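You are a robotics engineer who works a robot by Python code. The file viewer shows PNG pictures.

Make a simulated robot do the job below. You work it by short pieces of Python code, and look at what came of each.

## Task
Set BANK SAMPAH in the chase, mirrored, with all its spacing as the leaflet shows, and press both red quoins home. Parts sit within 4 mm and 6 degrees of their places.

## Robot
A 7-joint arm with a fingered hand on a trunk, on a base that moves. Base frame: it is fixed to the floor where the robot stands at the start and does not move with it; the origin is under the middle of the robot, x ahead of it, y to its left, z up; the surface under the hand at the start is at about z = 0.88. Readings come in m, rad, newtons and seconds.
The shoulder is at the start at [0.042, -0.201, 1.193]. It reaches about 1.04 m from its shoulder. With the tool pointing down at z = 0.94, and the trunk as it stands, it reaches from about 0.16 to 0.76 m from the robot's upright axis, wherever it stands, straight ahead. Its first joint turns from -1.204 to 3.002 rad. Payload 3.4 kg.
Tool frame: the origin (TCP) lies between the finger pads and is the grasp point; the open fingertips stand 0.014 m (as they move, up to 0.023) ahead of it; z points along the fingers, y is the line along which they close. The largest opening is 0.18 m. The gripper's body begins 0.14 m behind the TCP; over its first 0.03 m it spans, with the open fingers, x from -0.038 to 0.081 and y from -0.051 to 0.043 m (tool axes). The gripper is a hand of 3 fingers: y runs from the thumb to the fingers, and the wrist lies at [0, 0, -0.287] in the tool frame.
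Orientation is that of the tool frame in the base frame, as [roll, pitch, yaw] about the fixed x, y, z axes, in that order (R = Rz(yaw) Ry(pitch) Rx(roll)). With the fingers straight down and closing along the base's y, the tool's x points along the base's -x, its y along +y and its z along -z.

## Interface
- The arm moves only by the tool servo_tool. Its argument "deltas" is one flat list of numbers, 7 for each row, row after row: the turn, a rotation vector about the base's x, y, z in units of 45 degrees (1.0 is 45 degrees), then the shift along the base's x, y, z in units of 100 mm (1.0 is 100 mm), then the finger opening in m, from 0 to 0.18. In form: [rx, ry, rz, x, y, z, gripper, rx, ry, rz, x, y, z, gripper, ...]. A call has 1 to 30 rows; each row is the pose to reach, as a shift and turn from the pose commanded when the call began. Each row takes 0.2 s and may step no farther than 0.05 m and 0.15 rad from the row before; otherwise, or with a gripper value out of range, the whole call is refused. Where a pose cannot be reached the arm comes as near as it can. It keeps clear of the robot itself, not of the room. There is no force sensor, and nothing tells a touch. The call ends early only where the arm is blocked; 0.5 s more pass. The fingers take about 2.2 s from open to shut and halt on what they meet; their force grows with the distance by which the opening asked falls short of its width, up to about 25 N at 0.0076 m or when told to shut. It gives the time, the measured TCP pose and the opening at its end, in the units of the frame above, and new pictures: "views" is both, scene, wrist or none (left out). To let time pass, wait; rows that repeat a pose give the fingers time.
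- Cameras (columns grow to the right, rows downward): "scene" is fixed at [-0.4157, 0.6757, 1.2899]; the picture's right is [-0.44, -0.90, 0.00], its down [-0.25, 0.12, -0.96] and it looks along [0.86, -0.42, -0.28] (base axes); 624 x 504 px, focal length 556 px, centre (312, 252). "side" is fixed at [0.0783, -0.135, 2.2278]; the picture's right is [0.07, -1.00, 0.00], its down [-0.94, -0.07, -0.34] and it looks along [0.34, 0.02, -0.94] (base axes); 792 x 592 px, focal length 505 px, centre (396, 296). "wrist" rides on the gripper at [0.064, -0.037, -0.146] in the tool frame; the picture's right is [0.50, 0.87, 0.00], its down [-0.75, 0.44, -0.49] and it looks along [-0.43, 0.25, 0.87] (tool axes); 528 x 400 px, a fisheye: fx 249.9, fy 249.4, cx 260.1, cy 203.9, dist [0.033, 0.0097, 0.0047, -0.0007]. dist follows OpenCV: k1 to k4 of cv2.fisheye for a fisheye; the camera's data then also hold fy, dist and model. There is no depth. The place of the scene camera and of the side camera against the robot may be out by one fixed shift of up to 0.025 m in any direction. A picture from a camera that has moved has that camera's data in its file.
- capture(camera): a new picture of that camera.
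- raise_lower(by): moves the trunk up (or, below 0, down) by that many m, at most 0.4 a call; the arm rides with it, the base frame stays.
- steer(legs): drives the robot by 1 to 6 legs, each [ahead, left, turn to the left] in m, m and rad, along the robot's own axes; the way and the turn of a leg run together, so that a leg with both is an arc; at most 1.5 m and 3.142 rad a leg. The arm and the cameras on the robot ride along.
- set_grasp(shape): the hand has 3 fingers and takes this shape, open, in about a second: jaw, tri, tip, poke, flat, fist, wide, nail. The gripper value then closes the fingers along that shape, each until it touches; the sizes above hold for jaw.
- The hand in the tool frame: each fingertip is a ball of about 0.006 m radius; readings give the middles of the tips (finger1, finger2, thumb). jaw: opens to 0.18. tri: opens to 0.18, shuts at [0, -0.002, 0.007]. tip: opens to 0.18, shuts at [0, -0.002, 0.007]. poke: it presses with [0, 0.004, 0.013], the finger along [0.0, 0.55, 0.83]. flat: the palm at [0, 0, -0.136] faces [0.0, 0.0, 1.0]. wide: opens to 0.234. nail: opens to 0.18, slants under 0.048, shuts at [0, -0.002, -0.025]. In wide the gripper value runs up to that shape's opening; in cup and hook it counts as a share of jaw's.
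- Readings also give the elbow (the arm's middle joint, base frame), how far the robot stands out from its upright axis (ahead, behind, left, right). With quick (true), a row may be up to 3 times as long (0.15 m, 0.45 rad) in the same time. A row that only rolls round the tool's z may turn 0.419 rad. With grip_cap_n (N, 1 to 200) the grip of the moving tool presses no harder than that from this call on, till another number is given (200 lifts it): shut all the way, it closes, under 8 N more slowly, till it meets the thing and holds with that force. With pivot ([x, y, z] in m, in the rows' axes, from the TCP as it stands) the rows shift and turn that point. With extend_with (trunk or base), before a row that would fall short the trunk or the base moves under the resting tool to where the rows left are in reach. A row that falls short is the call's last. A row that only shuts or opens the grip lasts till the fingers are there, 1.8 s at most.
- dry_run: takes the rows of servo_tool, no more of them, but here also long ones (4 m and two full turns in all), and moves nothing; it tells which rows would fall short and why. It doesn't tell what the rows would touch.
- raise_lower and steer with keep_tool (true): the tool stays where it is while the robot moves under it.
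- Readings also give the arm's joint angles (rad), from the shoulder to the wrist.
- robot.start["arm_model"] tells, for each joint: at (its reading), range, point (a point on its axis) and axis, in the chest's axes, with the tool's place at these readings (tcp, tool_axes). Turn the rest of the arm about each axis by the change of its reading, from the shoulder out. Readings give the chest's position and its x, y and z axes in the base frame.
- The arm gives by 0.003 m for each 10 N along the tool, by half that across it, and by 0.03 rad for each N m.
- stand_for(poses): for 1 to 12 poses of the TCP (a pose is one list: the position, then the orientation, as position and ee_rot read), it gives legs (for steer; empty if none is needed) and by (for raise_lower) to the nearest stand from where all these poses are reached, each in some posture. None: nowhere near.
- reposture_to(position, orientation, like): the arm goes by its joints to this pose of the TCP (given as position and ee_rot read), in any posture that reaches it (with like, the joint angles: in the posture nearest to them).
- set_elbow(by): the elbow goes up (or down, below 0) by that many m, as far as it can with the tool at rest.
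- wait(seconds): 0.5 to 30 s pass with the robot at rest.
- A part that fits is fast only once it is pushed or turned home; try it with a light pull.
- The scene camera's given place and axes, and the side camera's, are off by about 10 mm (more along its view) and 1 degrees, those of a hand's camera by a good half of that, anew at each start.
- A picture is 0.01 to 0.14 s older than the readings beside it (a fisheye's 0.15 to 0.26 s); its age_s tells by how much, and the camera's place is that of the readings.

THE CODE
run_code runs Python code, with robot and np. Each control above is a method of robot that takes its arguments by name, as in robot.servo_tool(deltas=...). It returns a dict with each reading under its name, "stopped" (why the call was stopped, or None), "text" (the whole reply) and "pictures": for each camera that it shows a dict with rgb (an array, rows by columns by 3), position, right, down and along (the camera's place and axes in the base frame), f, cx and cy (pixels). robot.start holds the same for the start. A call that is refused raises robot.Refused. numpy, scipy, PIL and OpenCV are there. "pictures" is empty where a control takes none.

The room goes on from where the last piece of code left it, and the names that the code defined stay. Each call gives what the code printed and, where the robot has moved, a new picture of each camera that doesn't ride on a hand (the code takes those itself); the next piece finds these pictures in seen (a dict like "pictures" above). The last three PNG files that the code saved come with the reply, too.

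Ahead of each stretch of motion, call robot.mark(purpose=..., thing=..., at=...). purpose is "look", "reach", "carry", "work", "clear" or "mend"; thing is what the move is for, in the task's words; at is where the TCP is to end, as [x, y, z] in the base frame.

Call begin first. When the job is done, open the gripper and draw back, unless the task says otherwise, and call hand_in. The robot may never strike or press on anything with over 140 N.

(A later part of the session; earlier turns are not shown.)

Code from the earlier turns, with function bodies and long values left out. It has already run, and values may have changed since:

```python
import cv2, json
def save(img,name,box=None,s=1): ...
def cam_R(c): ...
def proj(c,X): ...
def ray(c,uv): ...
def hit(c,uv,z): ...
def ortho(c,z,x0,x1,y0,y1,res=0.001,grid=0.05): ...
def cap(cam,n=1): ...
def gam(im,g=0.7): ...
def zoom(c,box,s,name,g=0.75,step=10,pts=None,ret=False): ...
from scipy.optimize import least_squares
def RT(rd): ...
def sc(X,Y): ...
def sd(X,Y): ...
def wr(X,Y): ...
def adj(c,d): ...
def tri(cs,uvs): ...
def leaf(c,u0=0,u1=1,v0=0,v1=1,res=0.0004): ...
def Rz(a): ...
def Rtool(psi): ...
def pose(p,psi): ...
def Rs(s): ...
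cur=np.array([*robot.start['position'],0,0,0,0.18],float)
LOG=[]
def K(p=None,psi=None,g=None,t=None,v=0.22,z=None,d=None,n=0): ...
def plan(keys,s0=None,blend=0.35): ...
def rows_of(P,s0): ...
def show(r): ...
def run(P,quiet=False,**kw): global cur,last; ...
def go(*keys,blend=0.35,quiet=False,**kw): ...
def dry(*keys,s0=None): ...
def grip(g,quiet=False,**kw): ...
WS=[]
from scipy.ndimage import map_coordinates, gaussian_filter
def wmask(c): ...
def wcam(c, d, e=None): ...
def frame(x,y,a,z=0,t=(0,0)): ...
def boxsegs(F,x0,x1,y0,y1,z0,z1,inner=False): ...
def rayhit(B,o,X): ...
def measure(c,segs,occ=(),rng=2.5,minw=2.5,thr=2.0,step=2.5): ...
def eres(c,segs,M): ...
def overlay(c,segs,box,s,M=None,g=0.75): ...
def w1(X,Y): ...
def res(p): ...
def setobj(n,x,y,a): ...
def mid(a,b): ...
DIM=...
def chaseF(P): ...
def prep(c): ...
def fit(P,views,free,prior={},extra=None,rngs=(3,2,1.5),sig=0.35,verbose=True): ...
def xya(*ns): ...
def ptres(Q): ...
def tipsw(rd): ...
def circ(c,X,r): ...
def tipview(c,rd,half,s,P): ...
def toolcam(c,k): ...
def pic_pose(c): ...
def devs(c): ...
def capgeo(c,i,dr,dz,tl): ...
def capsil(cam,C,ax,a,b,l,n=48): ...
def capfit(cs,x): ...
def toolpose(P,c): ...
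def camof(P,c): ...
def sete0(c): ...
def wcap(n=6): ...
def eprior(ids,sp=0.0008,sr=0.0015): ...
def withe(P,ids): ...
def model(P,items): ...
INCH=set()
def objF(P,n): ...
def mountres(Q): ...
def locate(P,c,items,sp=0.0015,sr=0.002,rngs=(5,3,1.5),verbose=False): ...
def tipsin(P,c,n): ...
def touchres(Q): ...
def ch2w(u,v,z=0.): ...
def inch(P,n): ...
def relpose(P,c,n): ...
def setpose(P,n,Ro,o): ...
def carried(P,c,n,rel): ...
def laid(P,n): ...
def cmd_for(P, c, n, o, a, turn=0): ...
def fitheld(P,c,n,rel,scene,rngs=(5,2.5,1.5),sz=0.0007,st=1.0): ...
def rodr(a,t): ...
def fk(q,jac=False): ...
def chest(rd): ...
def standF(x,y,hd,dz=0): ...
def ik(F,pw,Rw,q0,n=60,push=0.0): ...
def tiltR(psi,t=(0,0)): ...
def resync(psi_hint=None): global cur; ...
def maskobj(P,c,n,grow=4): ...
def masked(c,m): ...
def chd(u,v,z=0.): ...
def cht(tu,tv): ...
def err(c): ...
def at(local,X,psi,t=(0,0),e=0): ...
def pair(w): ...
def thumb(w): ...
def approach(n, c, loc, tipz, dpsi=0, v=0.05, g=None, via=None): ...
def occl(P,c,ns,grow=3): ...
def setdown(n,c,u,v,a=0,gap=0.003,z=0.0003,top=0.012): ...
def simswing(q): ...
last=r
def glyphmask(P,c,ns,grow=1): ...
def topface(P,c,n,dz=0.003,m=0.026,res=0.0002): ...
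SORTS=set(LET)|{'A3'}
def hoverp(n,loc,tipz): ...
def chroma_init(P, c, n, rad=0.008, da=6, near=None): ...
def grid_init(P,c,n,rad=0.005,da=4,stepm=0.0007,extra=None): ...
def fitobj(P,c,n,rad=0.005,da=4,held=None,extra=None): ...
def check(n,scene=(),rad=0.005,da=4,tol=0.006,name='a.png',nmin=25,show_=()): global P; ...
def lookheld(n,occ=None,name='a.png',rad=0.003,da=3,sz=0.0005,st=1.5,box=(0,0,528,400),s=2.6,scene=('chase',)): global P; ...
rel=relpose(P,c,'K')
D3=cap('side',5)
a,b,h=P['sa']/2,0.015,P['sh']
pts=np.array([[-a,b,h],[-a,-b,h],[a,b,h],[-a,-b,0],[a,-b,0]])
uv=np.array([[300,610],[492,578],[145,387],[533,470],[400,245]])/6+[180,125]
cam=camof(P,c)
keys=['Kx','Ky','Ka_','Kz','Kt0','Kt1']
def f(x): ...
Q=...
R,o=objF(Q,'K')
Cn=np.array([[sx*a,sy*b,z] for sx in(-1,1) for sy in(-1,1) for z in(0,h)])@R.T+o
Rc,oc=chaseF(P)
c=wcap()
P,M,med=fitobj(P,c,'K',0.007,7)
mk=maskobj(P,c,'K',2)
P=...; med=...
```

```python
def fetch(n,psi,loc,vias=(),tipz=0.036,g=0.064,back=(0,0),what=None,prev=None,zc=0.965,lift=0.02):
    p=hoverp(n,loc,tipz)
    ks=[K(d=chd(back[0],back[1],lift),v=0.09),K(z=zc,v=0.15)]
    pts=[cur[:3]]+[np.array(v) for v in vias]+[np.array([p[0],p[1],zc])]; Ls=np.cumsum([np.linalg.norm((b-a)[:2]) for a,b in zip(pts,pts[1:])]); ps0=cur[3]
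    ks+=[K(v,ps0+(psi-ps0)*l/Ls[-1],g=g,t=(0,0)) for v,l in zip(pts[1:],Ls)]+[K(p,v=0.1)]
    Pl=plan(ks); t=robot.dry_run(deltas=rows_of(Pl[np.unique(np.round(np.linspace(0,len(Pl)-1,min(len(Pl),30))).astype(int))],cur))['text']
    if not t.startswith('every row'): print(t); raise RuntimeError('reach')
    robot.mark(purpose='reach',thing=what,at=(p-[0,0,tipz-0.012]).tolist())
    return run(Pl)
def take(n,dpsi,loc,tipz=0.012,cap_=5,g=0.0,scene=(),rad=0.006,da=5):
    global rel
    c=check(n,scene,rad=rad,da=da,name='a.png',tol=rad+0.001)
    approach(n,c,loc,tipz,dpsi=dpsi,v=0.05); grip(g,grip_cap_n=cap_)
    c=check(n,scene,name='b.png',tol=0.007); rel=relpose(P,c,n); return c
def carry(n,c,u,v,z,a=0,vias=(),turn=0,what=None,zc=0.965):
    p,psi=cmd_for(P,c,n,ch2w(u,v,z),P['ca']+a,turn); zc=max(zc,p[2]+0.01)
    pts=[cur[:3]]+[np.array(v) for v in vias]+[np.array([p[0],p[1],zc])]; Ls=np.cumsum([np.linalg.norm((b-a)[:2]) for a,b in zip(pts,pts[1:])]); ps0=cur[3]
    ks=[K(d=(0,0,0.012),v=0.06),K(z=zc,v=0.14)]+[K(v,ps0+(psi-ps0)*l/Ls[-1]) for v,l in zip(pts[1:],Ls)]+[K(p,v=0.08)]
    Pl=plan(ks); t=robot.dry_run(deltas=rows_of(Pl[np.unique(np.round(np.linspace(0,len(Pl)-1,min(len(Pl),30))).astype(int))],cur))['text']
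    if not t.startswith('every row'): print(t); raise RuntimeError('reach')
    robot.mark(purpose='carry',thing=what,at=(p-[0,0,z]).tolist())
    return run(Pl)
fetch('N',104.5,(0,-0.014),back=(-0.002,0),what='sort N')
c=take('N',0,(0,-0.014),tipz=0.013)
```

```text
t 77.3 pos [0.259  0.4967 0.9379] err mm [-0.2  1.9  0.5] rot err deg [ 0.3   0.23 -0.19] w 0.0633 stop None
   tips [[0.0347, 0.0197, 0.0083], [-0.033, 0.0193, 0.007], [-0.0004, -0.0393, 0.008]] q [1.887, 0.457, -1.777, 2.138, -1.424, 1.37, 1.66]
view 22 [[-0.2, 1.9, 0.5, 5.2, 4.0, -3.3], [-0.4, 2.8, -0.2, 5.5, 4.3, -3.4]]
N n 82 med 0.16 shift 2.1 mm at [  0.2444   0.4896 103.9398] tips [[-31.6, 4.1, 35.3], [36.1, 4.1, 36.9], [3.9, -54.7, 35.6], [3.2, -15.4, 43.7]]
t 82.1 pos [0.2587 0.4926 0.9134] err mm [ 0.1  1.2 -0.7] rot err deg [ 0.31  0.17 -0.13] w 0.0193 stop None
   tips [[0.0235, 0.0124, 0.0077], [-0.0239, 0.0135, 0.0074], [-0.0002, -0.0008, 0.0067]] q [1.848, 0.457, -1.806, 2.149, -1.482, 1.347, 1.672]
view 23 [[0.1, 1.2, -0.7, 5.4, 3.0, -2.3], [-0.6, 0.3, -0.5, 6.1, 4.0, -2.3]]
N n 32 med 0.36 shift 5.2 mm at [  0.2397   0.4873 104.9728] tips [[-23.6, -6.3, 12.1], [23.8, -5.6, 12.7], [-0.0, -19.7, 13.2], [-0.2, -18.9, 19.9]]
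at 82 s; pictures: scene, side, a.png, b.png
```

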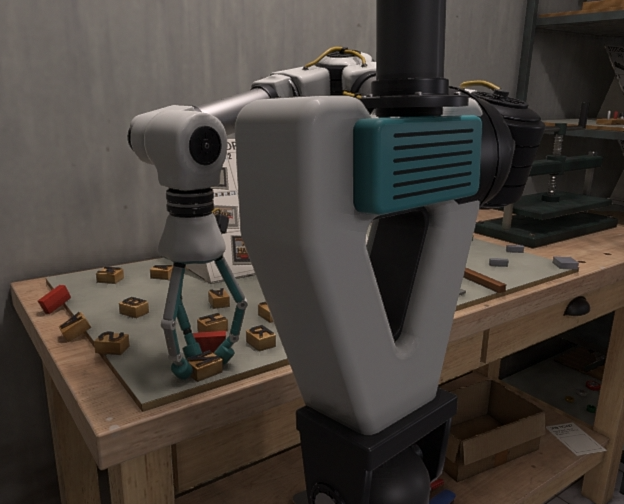

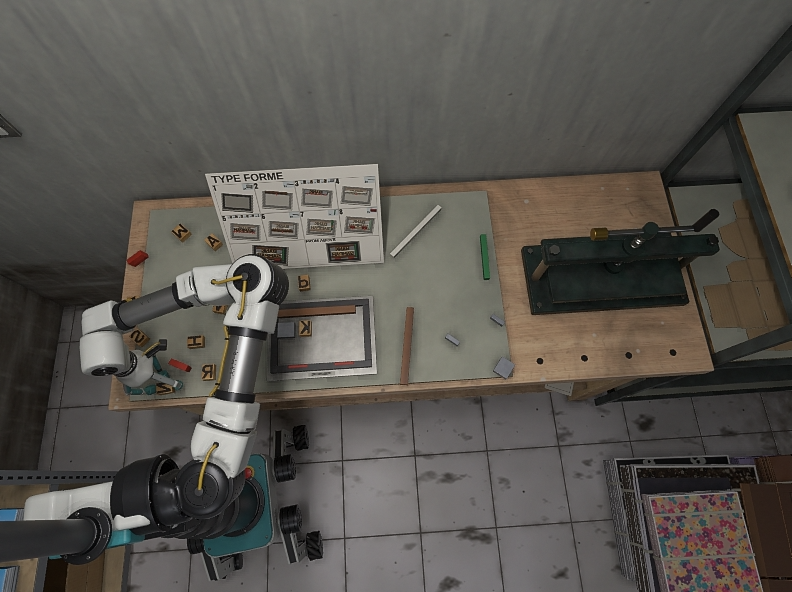

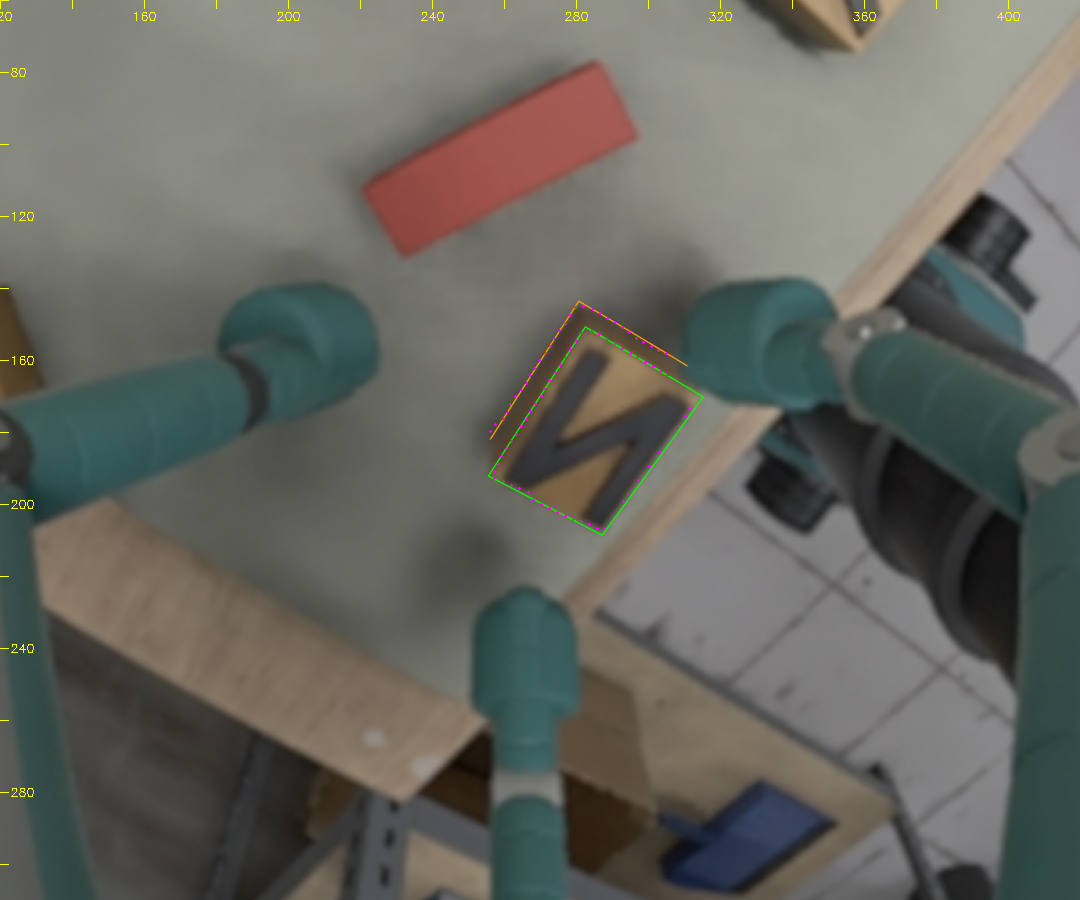

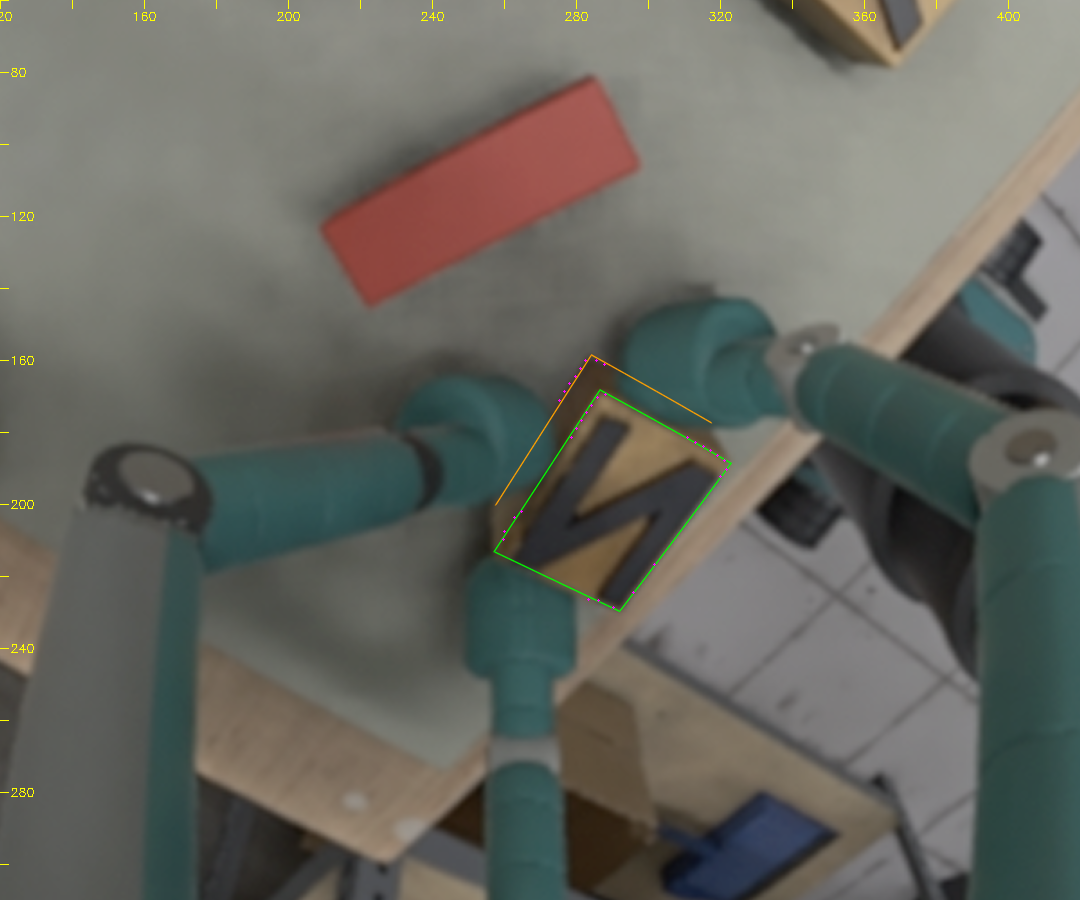

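```python
robot.mark(purpose='mend',thing='sort N',at=[0.253,0.491,0.914])
grip(0.054)
c=check('N',(),rad=0.006,name='a.png')
approach('N',c,(0,-0.0135),0.0135,v=0.03); grip(0.032,grip_cap_n=5)
c=check('N',(),name='b.png'); rel=relpose(P,c,'N')
```

```text
t 84.1 pos [0.2587 0.4926 0.9134] err mm [ 0.1  1.2 -0.7] rot err deg [ 0.31  0.17 -0.13] w 0.0543 stop None
   tips [[0.0301, 0.0165, 0.0068], [-0.0292, 0.0167, 0.0072], [-0.0005, -0.0333, 0.0076]] q [1.848, 0.459, -1.806, 2.149, -1.482, 1.347, 1.672]
view 24 [[0.1, 1.2, -0.7, 5.4, 3.0, -2.3], [-0.6, 0.2, -0.4, 6.1, 4.0, -2.3]]
N n 75 med 0.17 shift 0.6 mm at [  0.2391   0.487  105.3229] tips [[-30.0, -2.5, 13.0], [29.3, -3.3, 13.0], [-0.2, -52.8, 12.3], [-0.2, -19.5, 20.0]]
t 90.2 pos [0.2539 0.4892 0.916 ] err mm [ 1.2 -0.8  0.9] rot err deg [ 0.19 -0.04 -0.09] w 0.0378 stop None
   tips [[0.0242, 0.0113, 0.0069], [-0.0239, 0.0098, 0.0073], [-0.0001, -0.0194, 0.006]] q [1.854, 0.456, -1.805, 2.168, -1.484, 1.349, 1.679]
view 25 [[1.2, -0.8, 0.9, 3.3, -0.7, -1.6], [0.2, -0.4, 0.5, 3.4, -0.9, -3.2]]
N n 50 med 0.43 shift 5.4 mm at [  0.2444   0.4856 111.0883] tips [[-22.1, 4.4, 14.7], [25.6, -1.9, 14.5], [-1.0, -28.6, 15.7], [0.8, -9.2, 21.7]]
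at 90 s; pictures: scene, side, a.png, b.png
```

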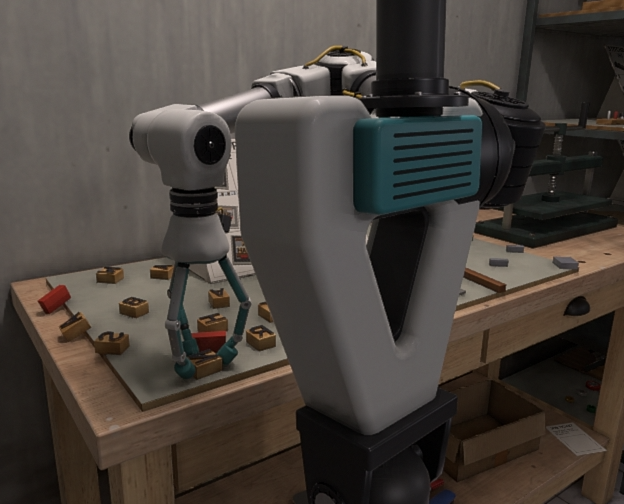

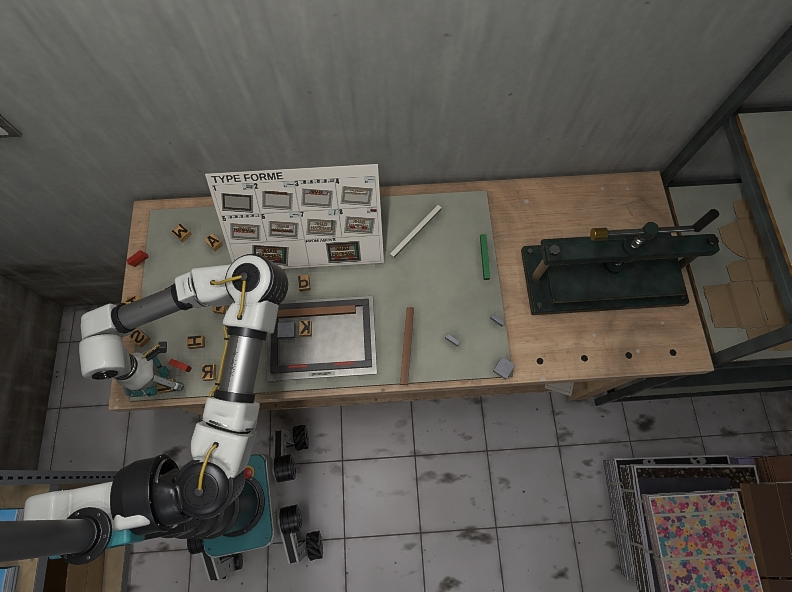

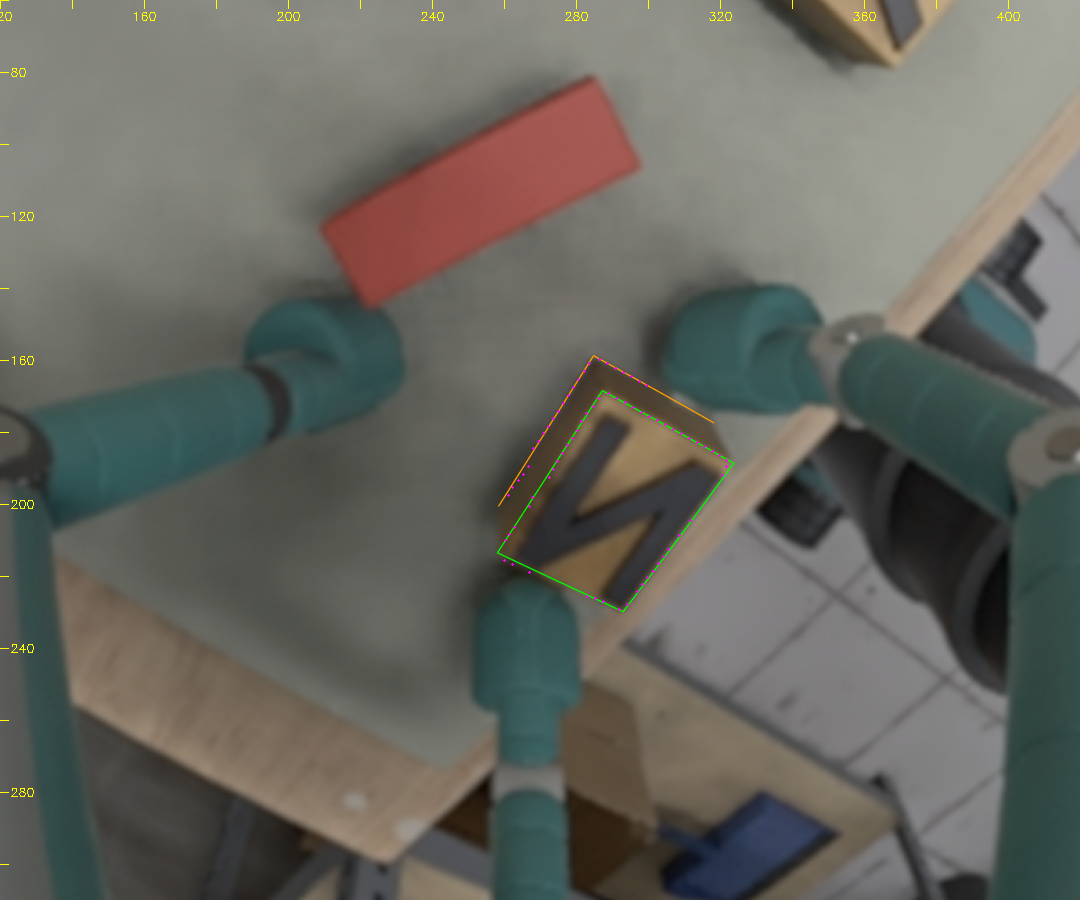

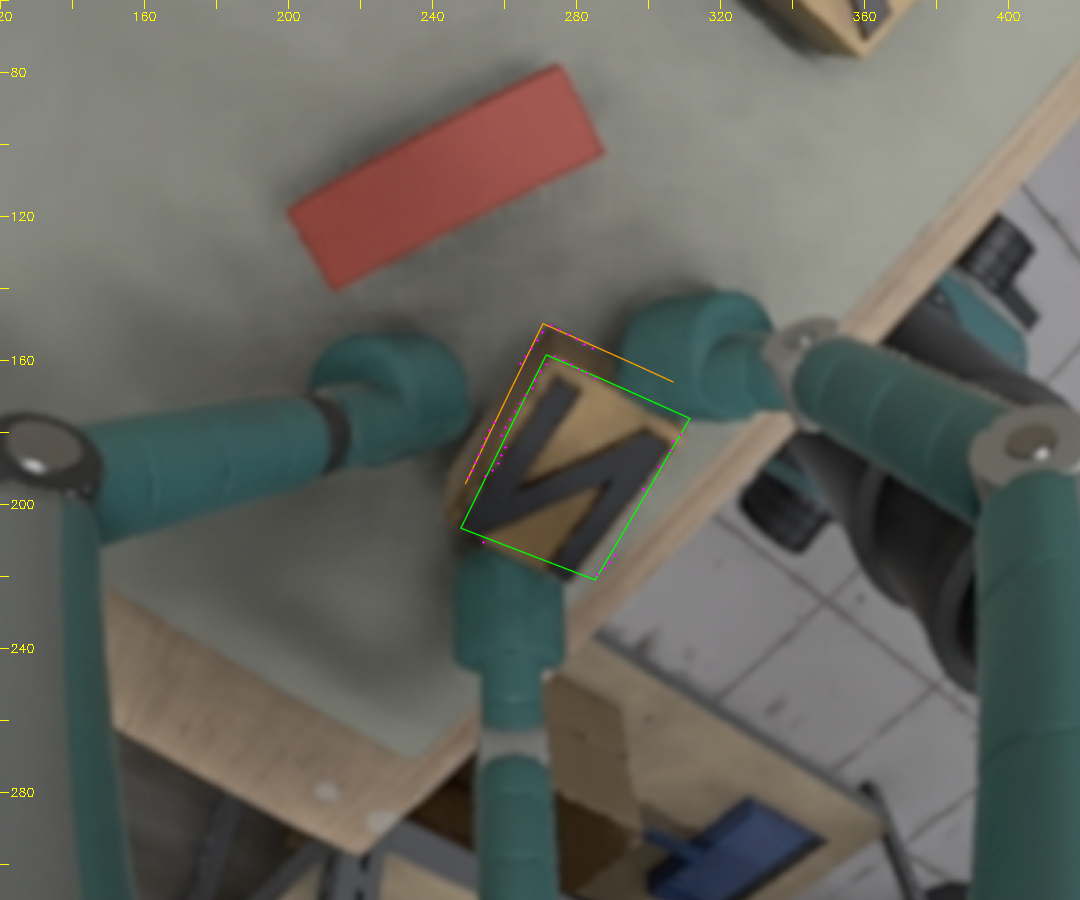

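```python
P['Na_']=104.5
P,M,med=fitobj(P,c,'N',0.007,4); print(len(M),med,P['Nx'],P['Ny'],P['Na_'],tipsin(P,c,'N').tolist())
im1=overlay(camof(P,c),model(P,['N'])[0],(210,125,340,250),5.5,M)
Q,M,med=fitobj(P,c,'N',0.002,2,held=(0.001,4)); print(len(M),med,Q['Na_'],Q['Nz']-Q['zm'],Q['Nt0'],Q['Nt1'],tipsin(Q,c,'N').tolist())
save(np.hstack([im1,overlay(camof(Q,c),model(Q,['N'])[0],(210,125,340,250),5.5,M)]),'a.png')
for s_,r_ in LOG[-5:]: print(r_['time_s'],s_[6],r_['fingertips'])
print(last['text'])
```

```text
53 0.18217904121097625 0.2456037800379776 0.48727196753942387 103.35739927290855 [[-23.9, 3.0, 14.7], [24.3, 3.1, 14.5], [1.5, -26.9, 15.7], [0.7, -7.5, 21.7]]
52 0.1514683664597462 103.1493412954379 -0.00016342346769715466 0.8281202562901603 -0.9567802062650111 [[-24.0, 2.9, 15.2], [24.2, 3.2, 14.4], [1.5, -26.9, 15.4], [0.7, -7.6, 21.7]]
78.7 0.06400000000000004 [[0.0347, 0.0197, 0.0083], [-0.033, 0.0193, 0.007], [-0.0004, -0.0393, 0.008]]
82.1 0.0 [[0.0235, 0.0124, 0.0077], [-0.0239, 0.0135, 0.0074], [-0.0002, -0.0008, 0.0067]]
84.1 0.054 [[0.0301, 0.0165, 0.0068], [-0.0292, 0.0167, 0.0072], [-0.0005, -0.0333, 0.0076]]
85.0 0.05400000000000002 [[0.0295, 0.0173, 0.007], [-0.0292, 0.0167, 0.0072], [-0.0005, -0.0333, 0.0076]]
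90.2 0.032 [[0.0242, 0.0113, 0.0069], [-0.0239, 0.0098, 0.0073], [-0.0001, -0.0194, 0.006]]
time_s: 90.2
position: [0.2539, 0.4892, 0.916]
ee_rot: [-3.14, 0.003, -1.303]
grip_width: 0.0378
shape: jaw
fingertips: [[0.0242, 0.0113, 0.0069], [-0.0239, 0.0098, 0.0073], [-0.0001, -0.0194, 0.006]]
joint angles: [1.854, 0.456, -1.805, 2.168, -1.484, 1.349, 1.679]
elbow: [0.4085, 0.1798, 1.2793]
joints allow a turn about the tool's z of: [1.396, -4.538]
trunk travel left (down, up): [-0.314, 0.228]
robot x, y, heading: [-0.0564, 0.4069, 0.267]
stands out: [0.468, 0.265, 0.254, 0.416]
chest position: [-0.0361, 0.4115, 1.208]
chest axes: [[0.9628, 0.2627, -0.0633], [-0.2631, 0.9648, 0.0029], [0.0618, 0.0139, 0.998]]
at 90 s; pictures: a.png
```

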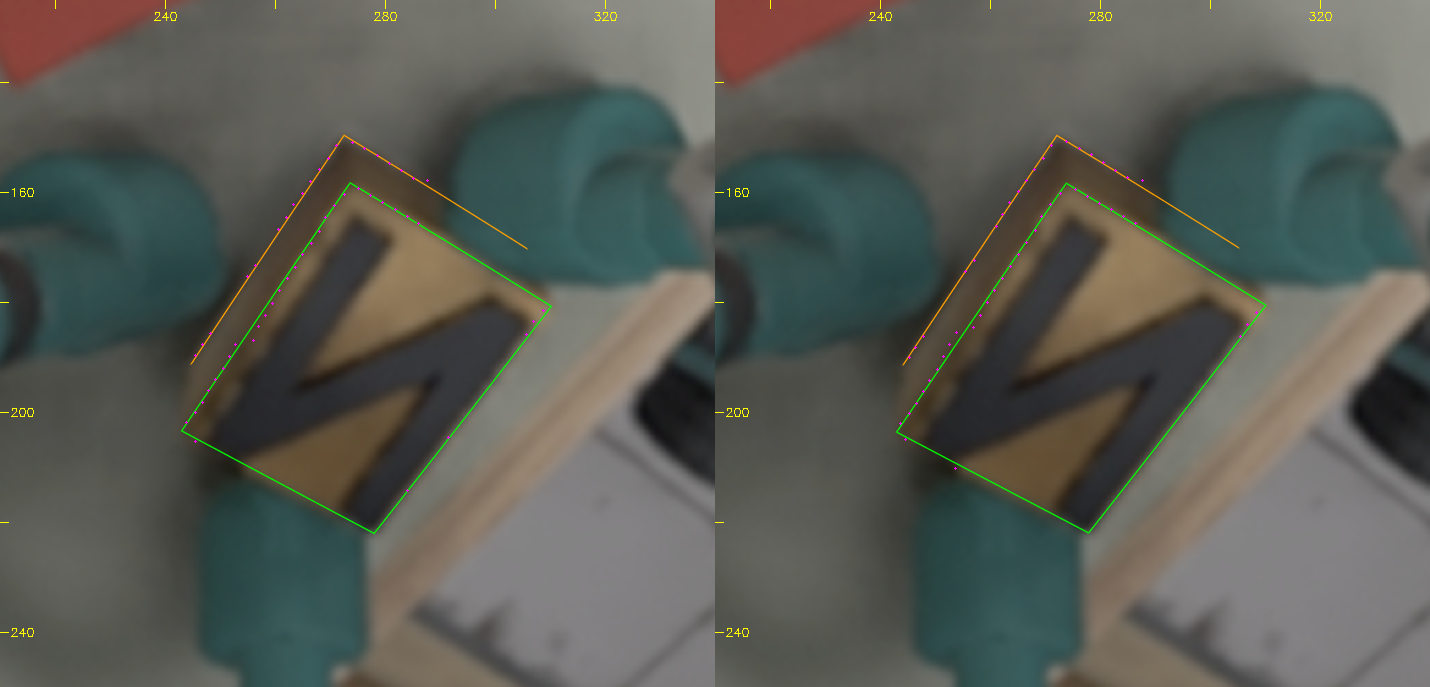

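```python
rel=relpose(P,c,'N')
carry('N',c,-0.057,-0.110,0.026,what='sort N')
c=lookheld('N',rad=0.006,da=3,st=3)
```

```text
t 94.3 pos [0.4291 0.1075 0.9497] err mm [-0.1  1.5 -0.2] rot err deg [ 0.    0.18 -0.12] w 0.0373 stop None
   tips [[0.0242, 0.0113, 0.0069], [-0.0239, 0.0098, 0.0073], [-0.0001, -0.0194, 0.006]] q [1.923, 1.546, -1.792, 1.957, -1.541, 1.635, 2.077]
view 26 [[-0.1, 1.5, -0.2, 0.1, 3.1, -2.0], [-2.5, 1.3, -1.5, 3.5, 2.1, -2.6]]
n 200 tool err mm/mrad [-1.8  2.6  1.8 -2.1  1.1 -2.8]
N n 52 med 0.14 in chase [ -58.4 -107.2   27.2    0.3] tilt [-0.6 -0.1] tips [[-23.8, 3.2, 14.8], [24.3, 3.1, 14.3], [1.3, -26.8, 15.4], [0.7, -7.5, 21.6]]
at 94 s; pictures: scene, side, a.png
```

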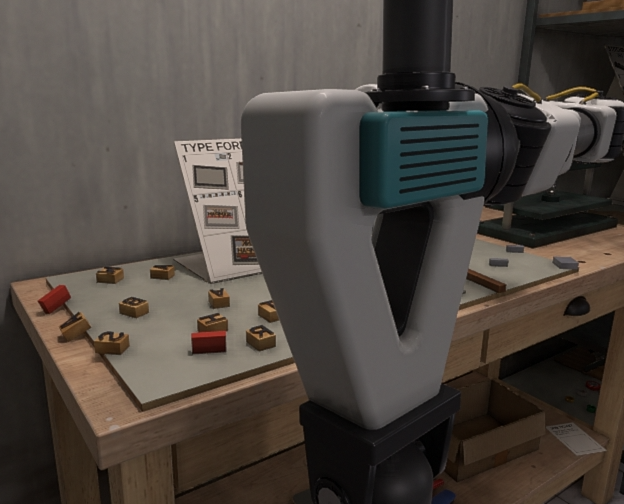

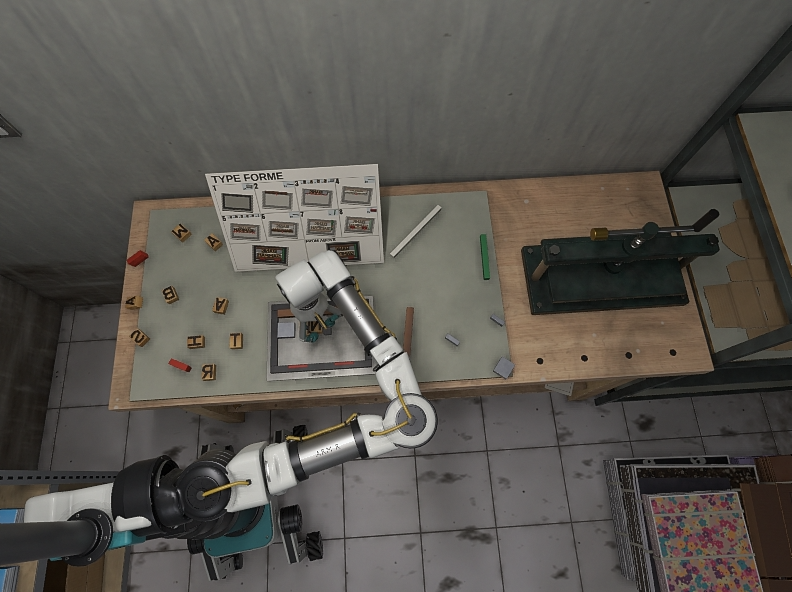

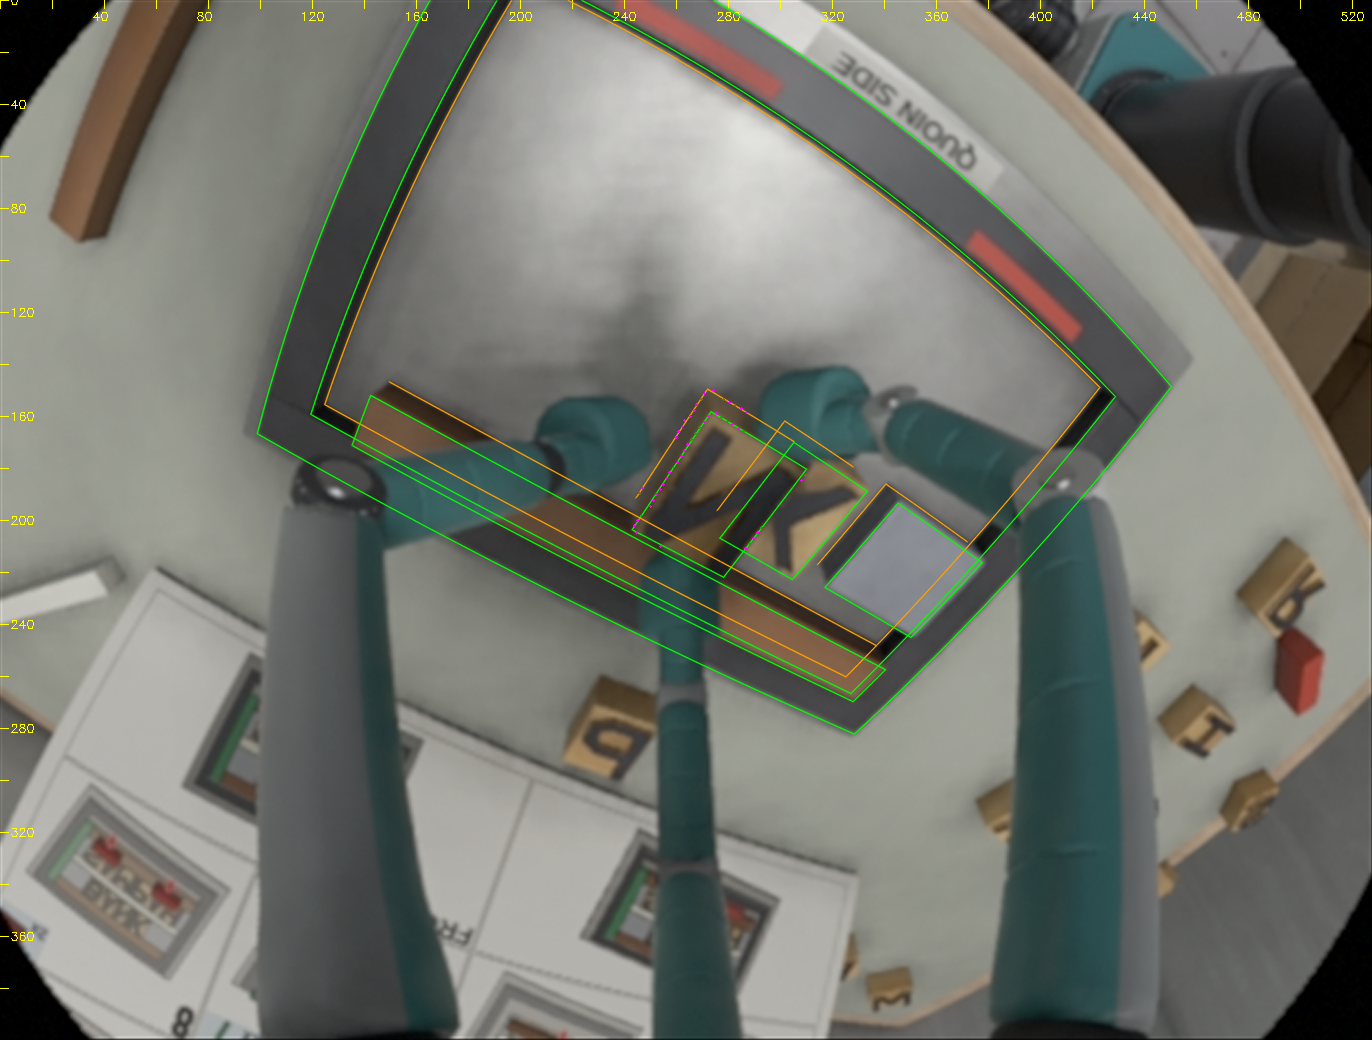

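```python
def setdown(n,c,u,v0,v1,a=0,z=0.0004,top=0.014):
    p0,psi=cmd_for(P,c,n,ch2w(u,v0,z),P['ca']+a); p1=p0+chd(0,v1-v0)
    if abs(psi-cur[3])<0.7: psi=cur[3]
    ks=[K(p0+chd(0,0,cur[2]-p0[2]-0.004),psi,v=0.03),K(p0+chd(0,0,0.0003),psi,v=0.05),K(p1,v=0.025)]
    return go(*ks,blend=0.2)
def fitrow(c,ns,n0=None,rad=0.003):
    global P
    for n in ns:
        mk=np.zeros_like(c['mask'])
        for o in ([n0] if n0 else []): mk|=maskobj(P,c,o,1)
        mk|=glyphmask(P,c,[a for a in INCH if a in SORTS and a!=n])
        Q,M2,med=fitobj(P,c,n,rad,2,extra=mk); print(n,len(M2),round(med,2),inch(Q,n))
        if len(M2)>15: P=Q
def put(n,u,v,a=0): P[n+'x'],P[n+'y'],_=ch2w(u,v); P[n+'a_']=P['ca']+a
rel=relpose(P,c,'N')
setdown('N',c,-0.057,-0.109,-0.0855)
put('q1',-0.0572,-0.022); put('K',-0.0565,-0.059)
c=lookheld('N',rad=0.005,box=(150,80,420,300),s=5); fitrow(c,['K','q1'],'N')
```

```text
t 96.5 pos [0.4265 0.1283 0.9217] err mm [-1.2  0.6 -1.4] rot err deg [ 0.15  0.03 -0.06] w 0.0371 stop None
   tips [[0.0238, 0.0089, 0.0067], [-0.0242, 0.0083, 0.0076], [-0.0001, -0.0194, 0.006]] q [1.864, 1.513, -1.81, 1.983, -1.566, 1.562, 2.135]
view 27 [[-1.2, 0.6, -1.4, 2.6, 0.4, -1.0], [-1.0, -1.6, -0.0, -0.5, -1.0, -1.1]]
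n 242 tool err mm/mrad [-1.  -0.7 -0.1 -0.3  1.8 -2.4]
N n 32 med 0.18 in chase [-53.2 -85.9  -1.6  -0.3] tilt [0.7 0.3] tips [[-26.9, -2.1, 15.0], [21.1, -0.8, 14.2], [-1.9, -29.4, 16.1], [-2.8, -9.9, 21.9]]
K 44 0.1 [-56.8 -60.4   0.    0.4]
q1 90 0.21 [-58.1 -21.8   0.    0.5]
at 97 s; pictures: scene, side, a.png
```

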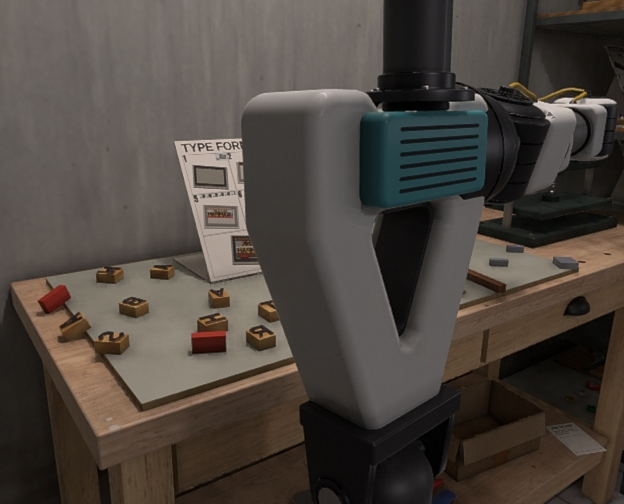

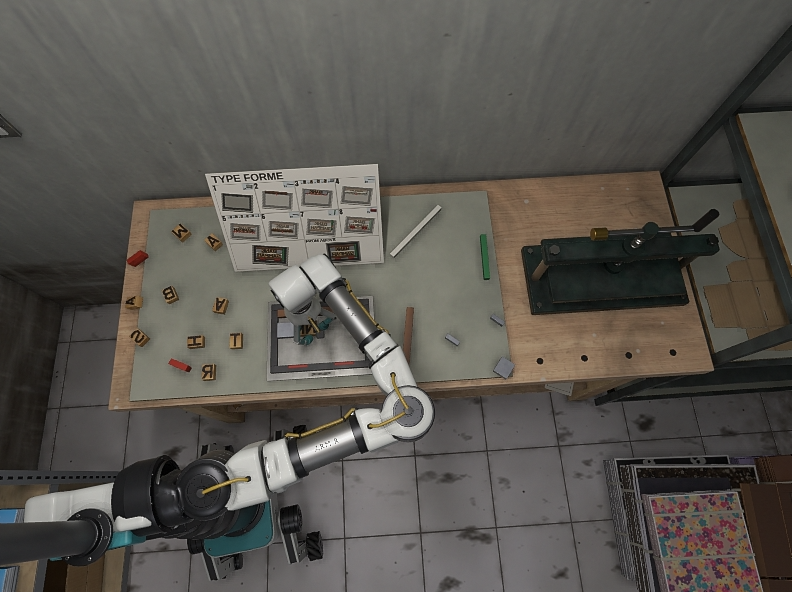

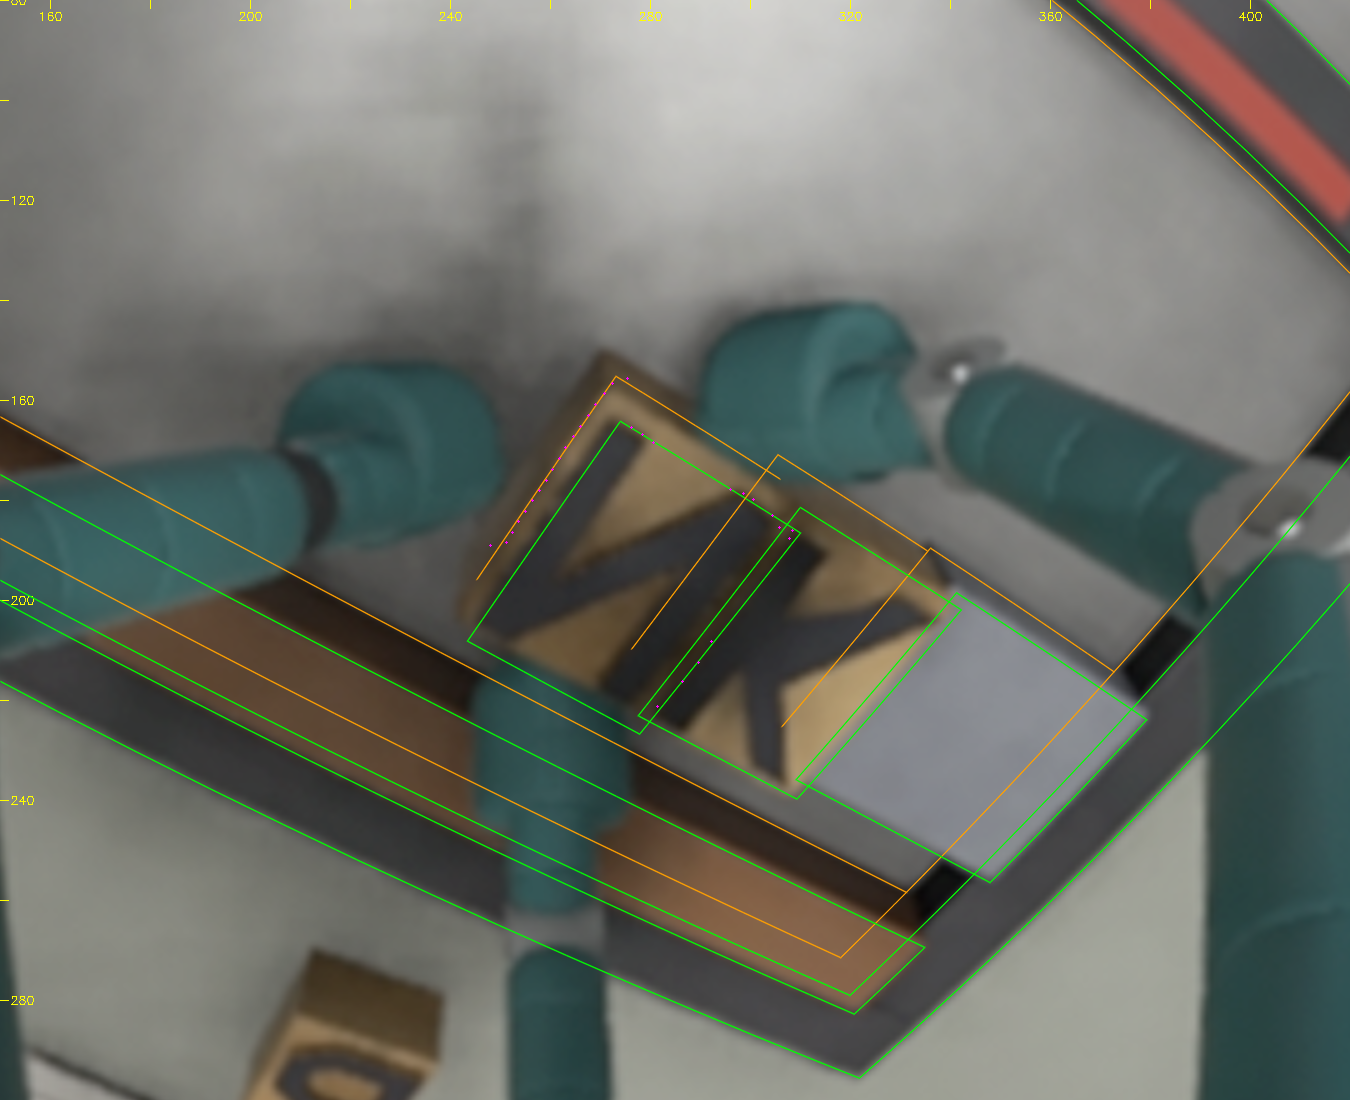

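```python
laid(P,'N'); put('N',-0.0565,-0.090)
TM={}
def darkimg(c):
    prep(c)
    if 'dk' not in c:
        s=c['sm']; rb=(s[...,0]-s[...,2])/(s.sum(-1)+1); c['dk']=np.clip((0.11-rb)/0.11,0,1).astype(np.float32)
    return c['dk']
def facegrid(n):
    a,b,h=[P[k] for k in DIM[n]]; U,V=np.meshgrid(np.arange(-a/2+0.001,a/2-0.0009,0.001),np.arange(-b/2+0.001,b/2-0.0009,0.001),indexing='ij')
    return np.stack([U.ravel(),V.ravel(),np.full(U.size,h+0.0022)],1)
def learn(P,c,n):
    G=facegrid(n); R,o=objF(P,n); uv=proj(camof(P,c),G@R.T+o); TM[n]=(G,map_coordinates(darkimg(c),[uv[:,1],uv[:,0]],order=1))
def tmatch(P,c,n,rad=0.008,da=6,extra=None):
    G,T=TM[n]; cam=camof(P,c); dk=darkimg(c); m=c['mask'] if extra is None else c['mask']|extra; m=cv2.erode(m,np.ones((5,5),np.uint8)); best=(-9,None)
    for st,rd,das in ((0.001,rad,np.arange(-da,da+.1,3)),(0.0004,0.0012,np.arange(-2,2.1,1))):
        g=np.arange(-rd,rd+1e-9,st); D=np.stack([*np.meshgrid(g,g,indexing='ij'),np.zeros((len(g),)*2)],-1).reshape(-1,3); P_=P if best[1] is None else best[1]
        for dd in das:
            Q={**P_,n+'a_':P_[n+'a_']+dd}; R,o=objF(Q,n); uv=proj(cam,(G@R.T+o)[None]+D[:,None]).astype(np.float32)
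            I=cv2.remap(dk,uv[...,0],uv[...,1],cv2.INTER_LINEAR); W=1.-cv2.remap(m,uv[...,0],uv[...,1],cv2.INTER_NEAREST,borderValue=1)
            sw=W.sum(1,keepdims=True)+1e-6; I=I-(I*W).sum(1,keepdims=True)/sw; Tt=T[None]-(T[None]*W).sum(1,keepdims=True)/sw
            s=(I*Tt*W).sum(1)/np.sqrt((I*I*W).sum(1)*(Tt*Tt*W).sum(1)+1e-6)*np.minimum(1,sw[:,0]/(0.4*len(T))); k=s.argmax()
            if s[k]>best[0]: best=(s[k],{**Q,n+'x':P_[n+'x']+D[k,0],n+'y':P_[n+'y']+D[k,1]})
    return best
_fitobj=fitobj
def fitobj(P,c,n,rad=0.005,da=4,held=None,extra=None):
    if n in TM:
        s,Q=tmatch(P,c,n,max(rad,0.008),6,extra); print('  glyph match %.2f'%s,end=' ')
        if s>0.6: P=Q; rad=0.0014; da=1
    return _fitobj(P,c,n,rad,da,held,extra)
Q=dict(P); Q.update(Nx=0.2444,Ny=0.4896,Na_=103.94,Nz=P['zm']); learn(Q,WS[22],'N')
Q.update(Kx=0.6005,Ky=0.5245,Ka_=-52.0,Kz=P['zm']); learn(Q,WS[15],'K')
fitrow(c,['N','K'])
def take(n,dpsi,loc,tipz=0.013,cap_=5,g=0.032,scene=(),rad=0.006,da=5):
    global rel
    c=check(n,scene,rad=rad,da=da,name='a.png',tol=rad+0.001)
    if n in SORTS: learn(P,c,n)
    approach(n,c,loc,tipz,dpsi=dpsi,v=0.05); grip(g,grip_cap_n=cap_)
    c=check(n,scene,name='b.png',tol=0.010,rad=0.008); rel=relpose(P,c,n); return c
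robot.mark(purpose='clear',thing='sort N',at=(cur[:3]+[0,0,0.04]).tolist())
grip(0.051,quiet=True)
fetch('A2',54.6,(0,-0.0135),what='sort A')
c=take('A2',240,(0,-0.0135))
```

```text
glyph match 0.97 N 56 0.16 [-56.7 -90.4   0.   -0.4]
  glyph match 0.98 K 66 0.2 [-56.9 -60.5   0.   -0.2]
t 100.6 pos [0.474  0.4034 0.939 ] err mm [-0.  -0.8  1.6] rot err deg [-0.19  0.32 -0.25] w 0.0638 stop None
   tips [[0.0329, 0.0189, 0.0072], [-0.0325, 0.019, 0.0076], [0.0, -0.0381, 0.0066]] q [1.751, 0.773, -1.737, 1.728, -1.491, 1.491, 1.829]
view 28 [[-0.0, -0.8, 1.6, -3.4, 5.6, -4.4], [-1.9, -2.1, 1.6, -3.1, 6.7, -3.9]]
A2 n 73 med 0.13 shift 1.9 mm at [  0.4721   0.389  174.6602] tips [[33.4, 4.6, 37.7], [0.6, -52.0, 36.9], [-32.4, 4.9, 38.0], [0.5, -14.4, 44.7]]
t 102.9 pos [0.4759 0.4041 0.9134] err mm [1.5 0.8 0.2] rot err deg [-0.1   0.25 -0.25] w 0.0415 stop None
   tips [[0.0223, 0.0158, 0.0072], [-0.016, 0.009, 0.0045], [0.0001, -0.0271, 0.0059]] q [1.709, 0.768, -1.749, 1.723, -1.527, 1.452, 1.833]
view 29 [[1.5, 0.8, 0.2, -1.7, 4.4, -4.4], [-0.9, -0.5, 0.5, -2.0, 3.0, -3.6]]
  glyph match 0.96 A2 n 73 med 0.22 shift 3.4 mm at [  0.4702   0.3918 171.1291] tips [[22.1, 0.6, 12.5], [-1.2, -30.5, 15.1], [-26.2, 0.1, 13.7], [-2.1, -12.2, 19.6]]
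at 103 s; pictures: scene, side, a.png, b.png
```

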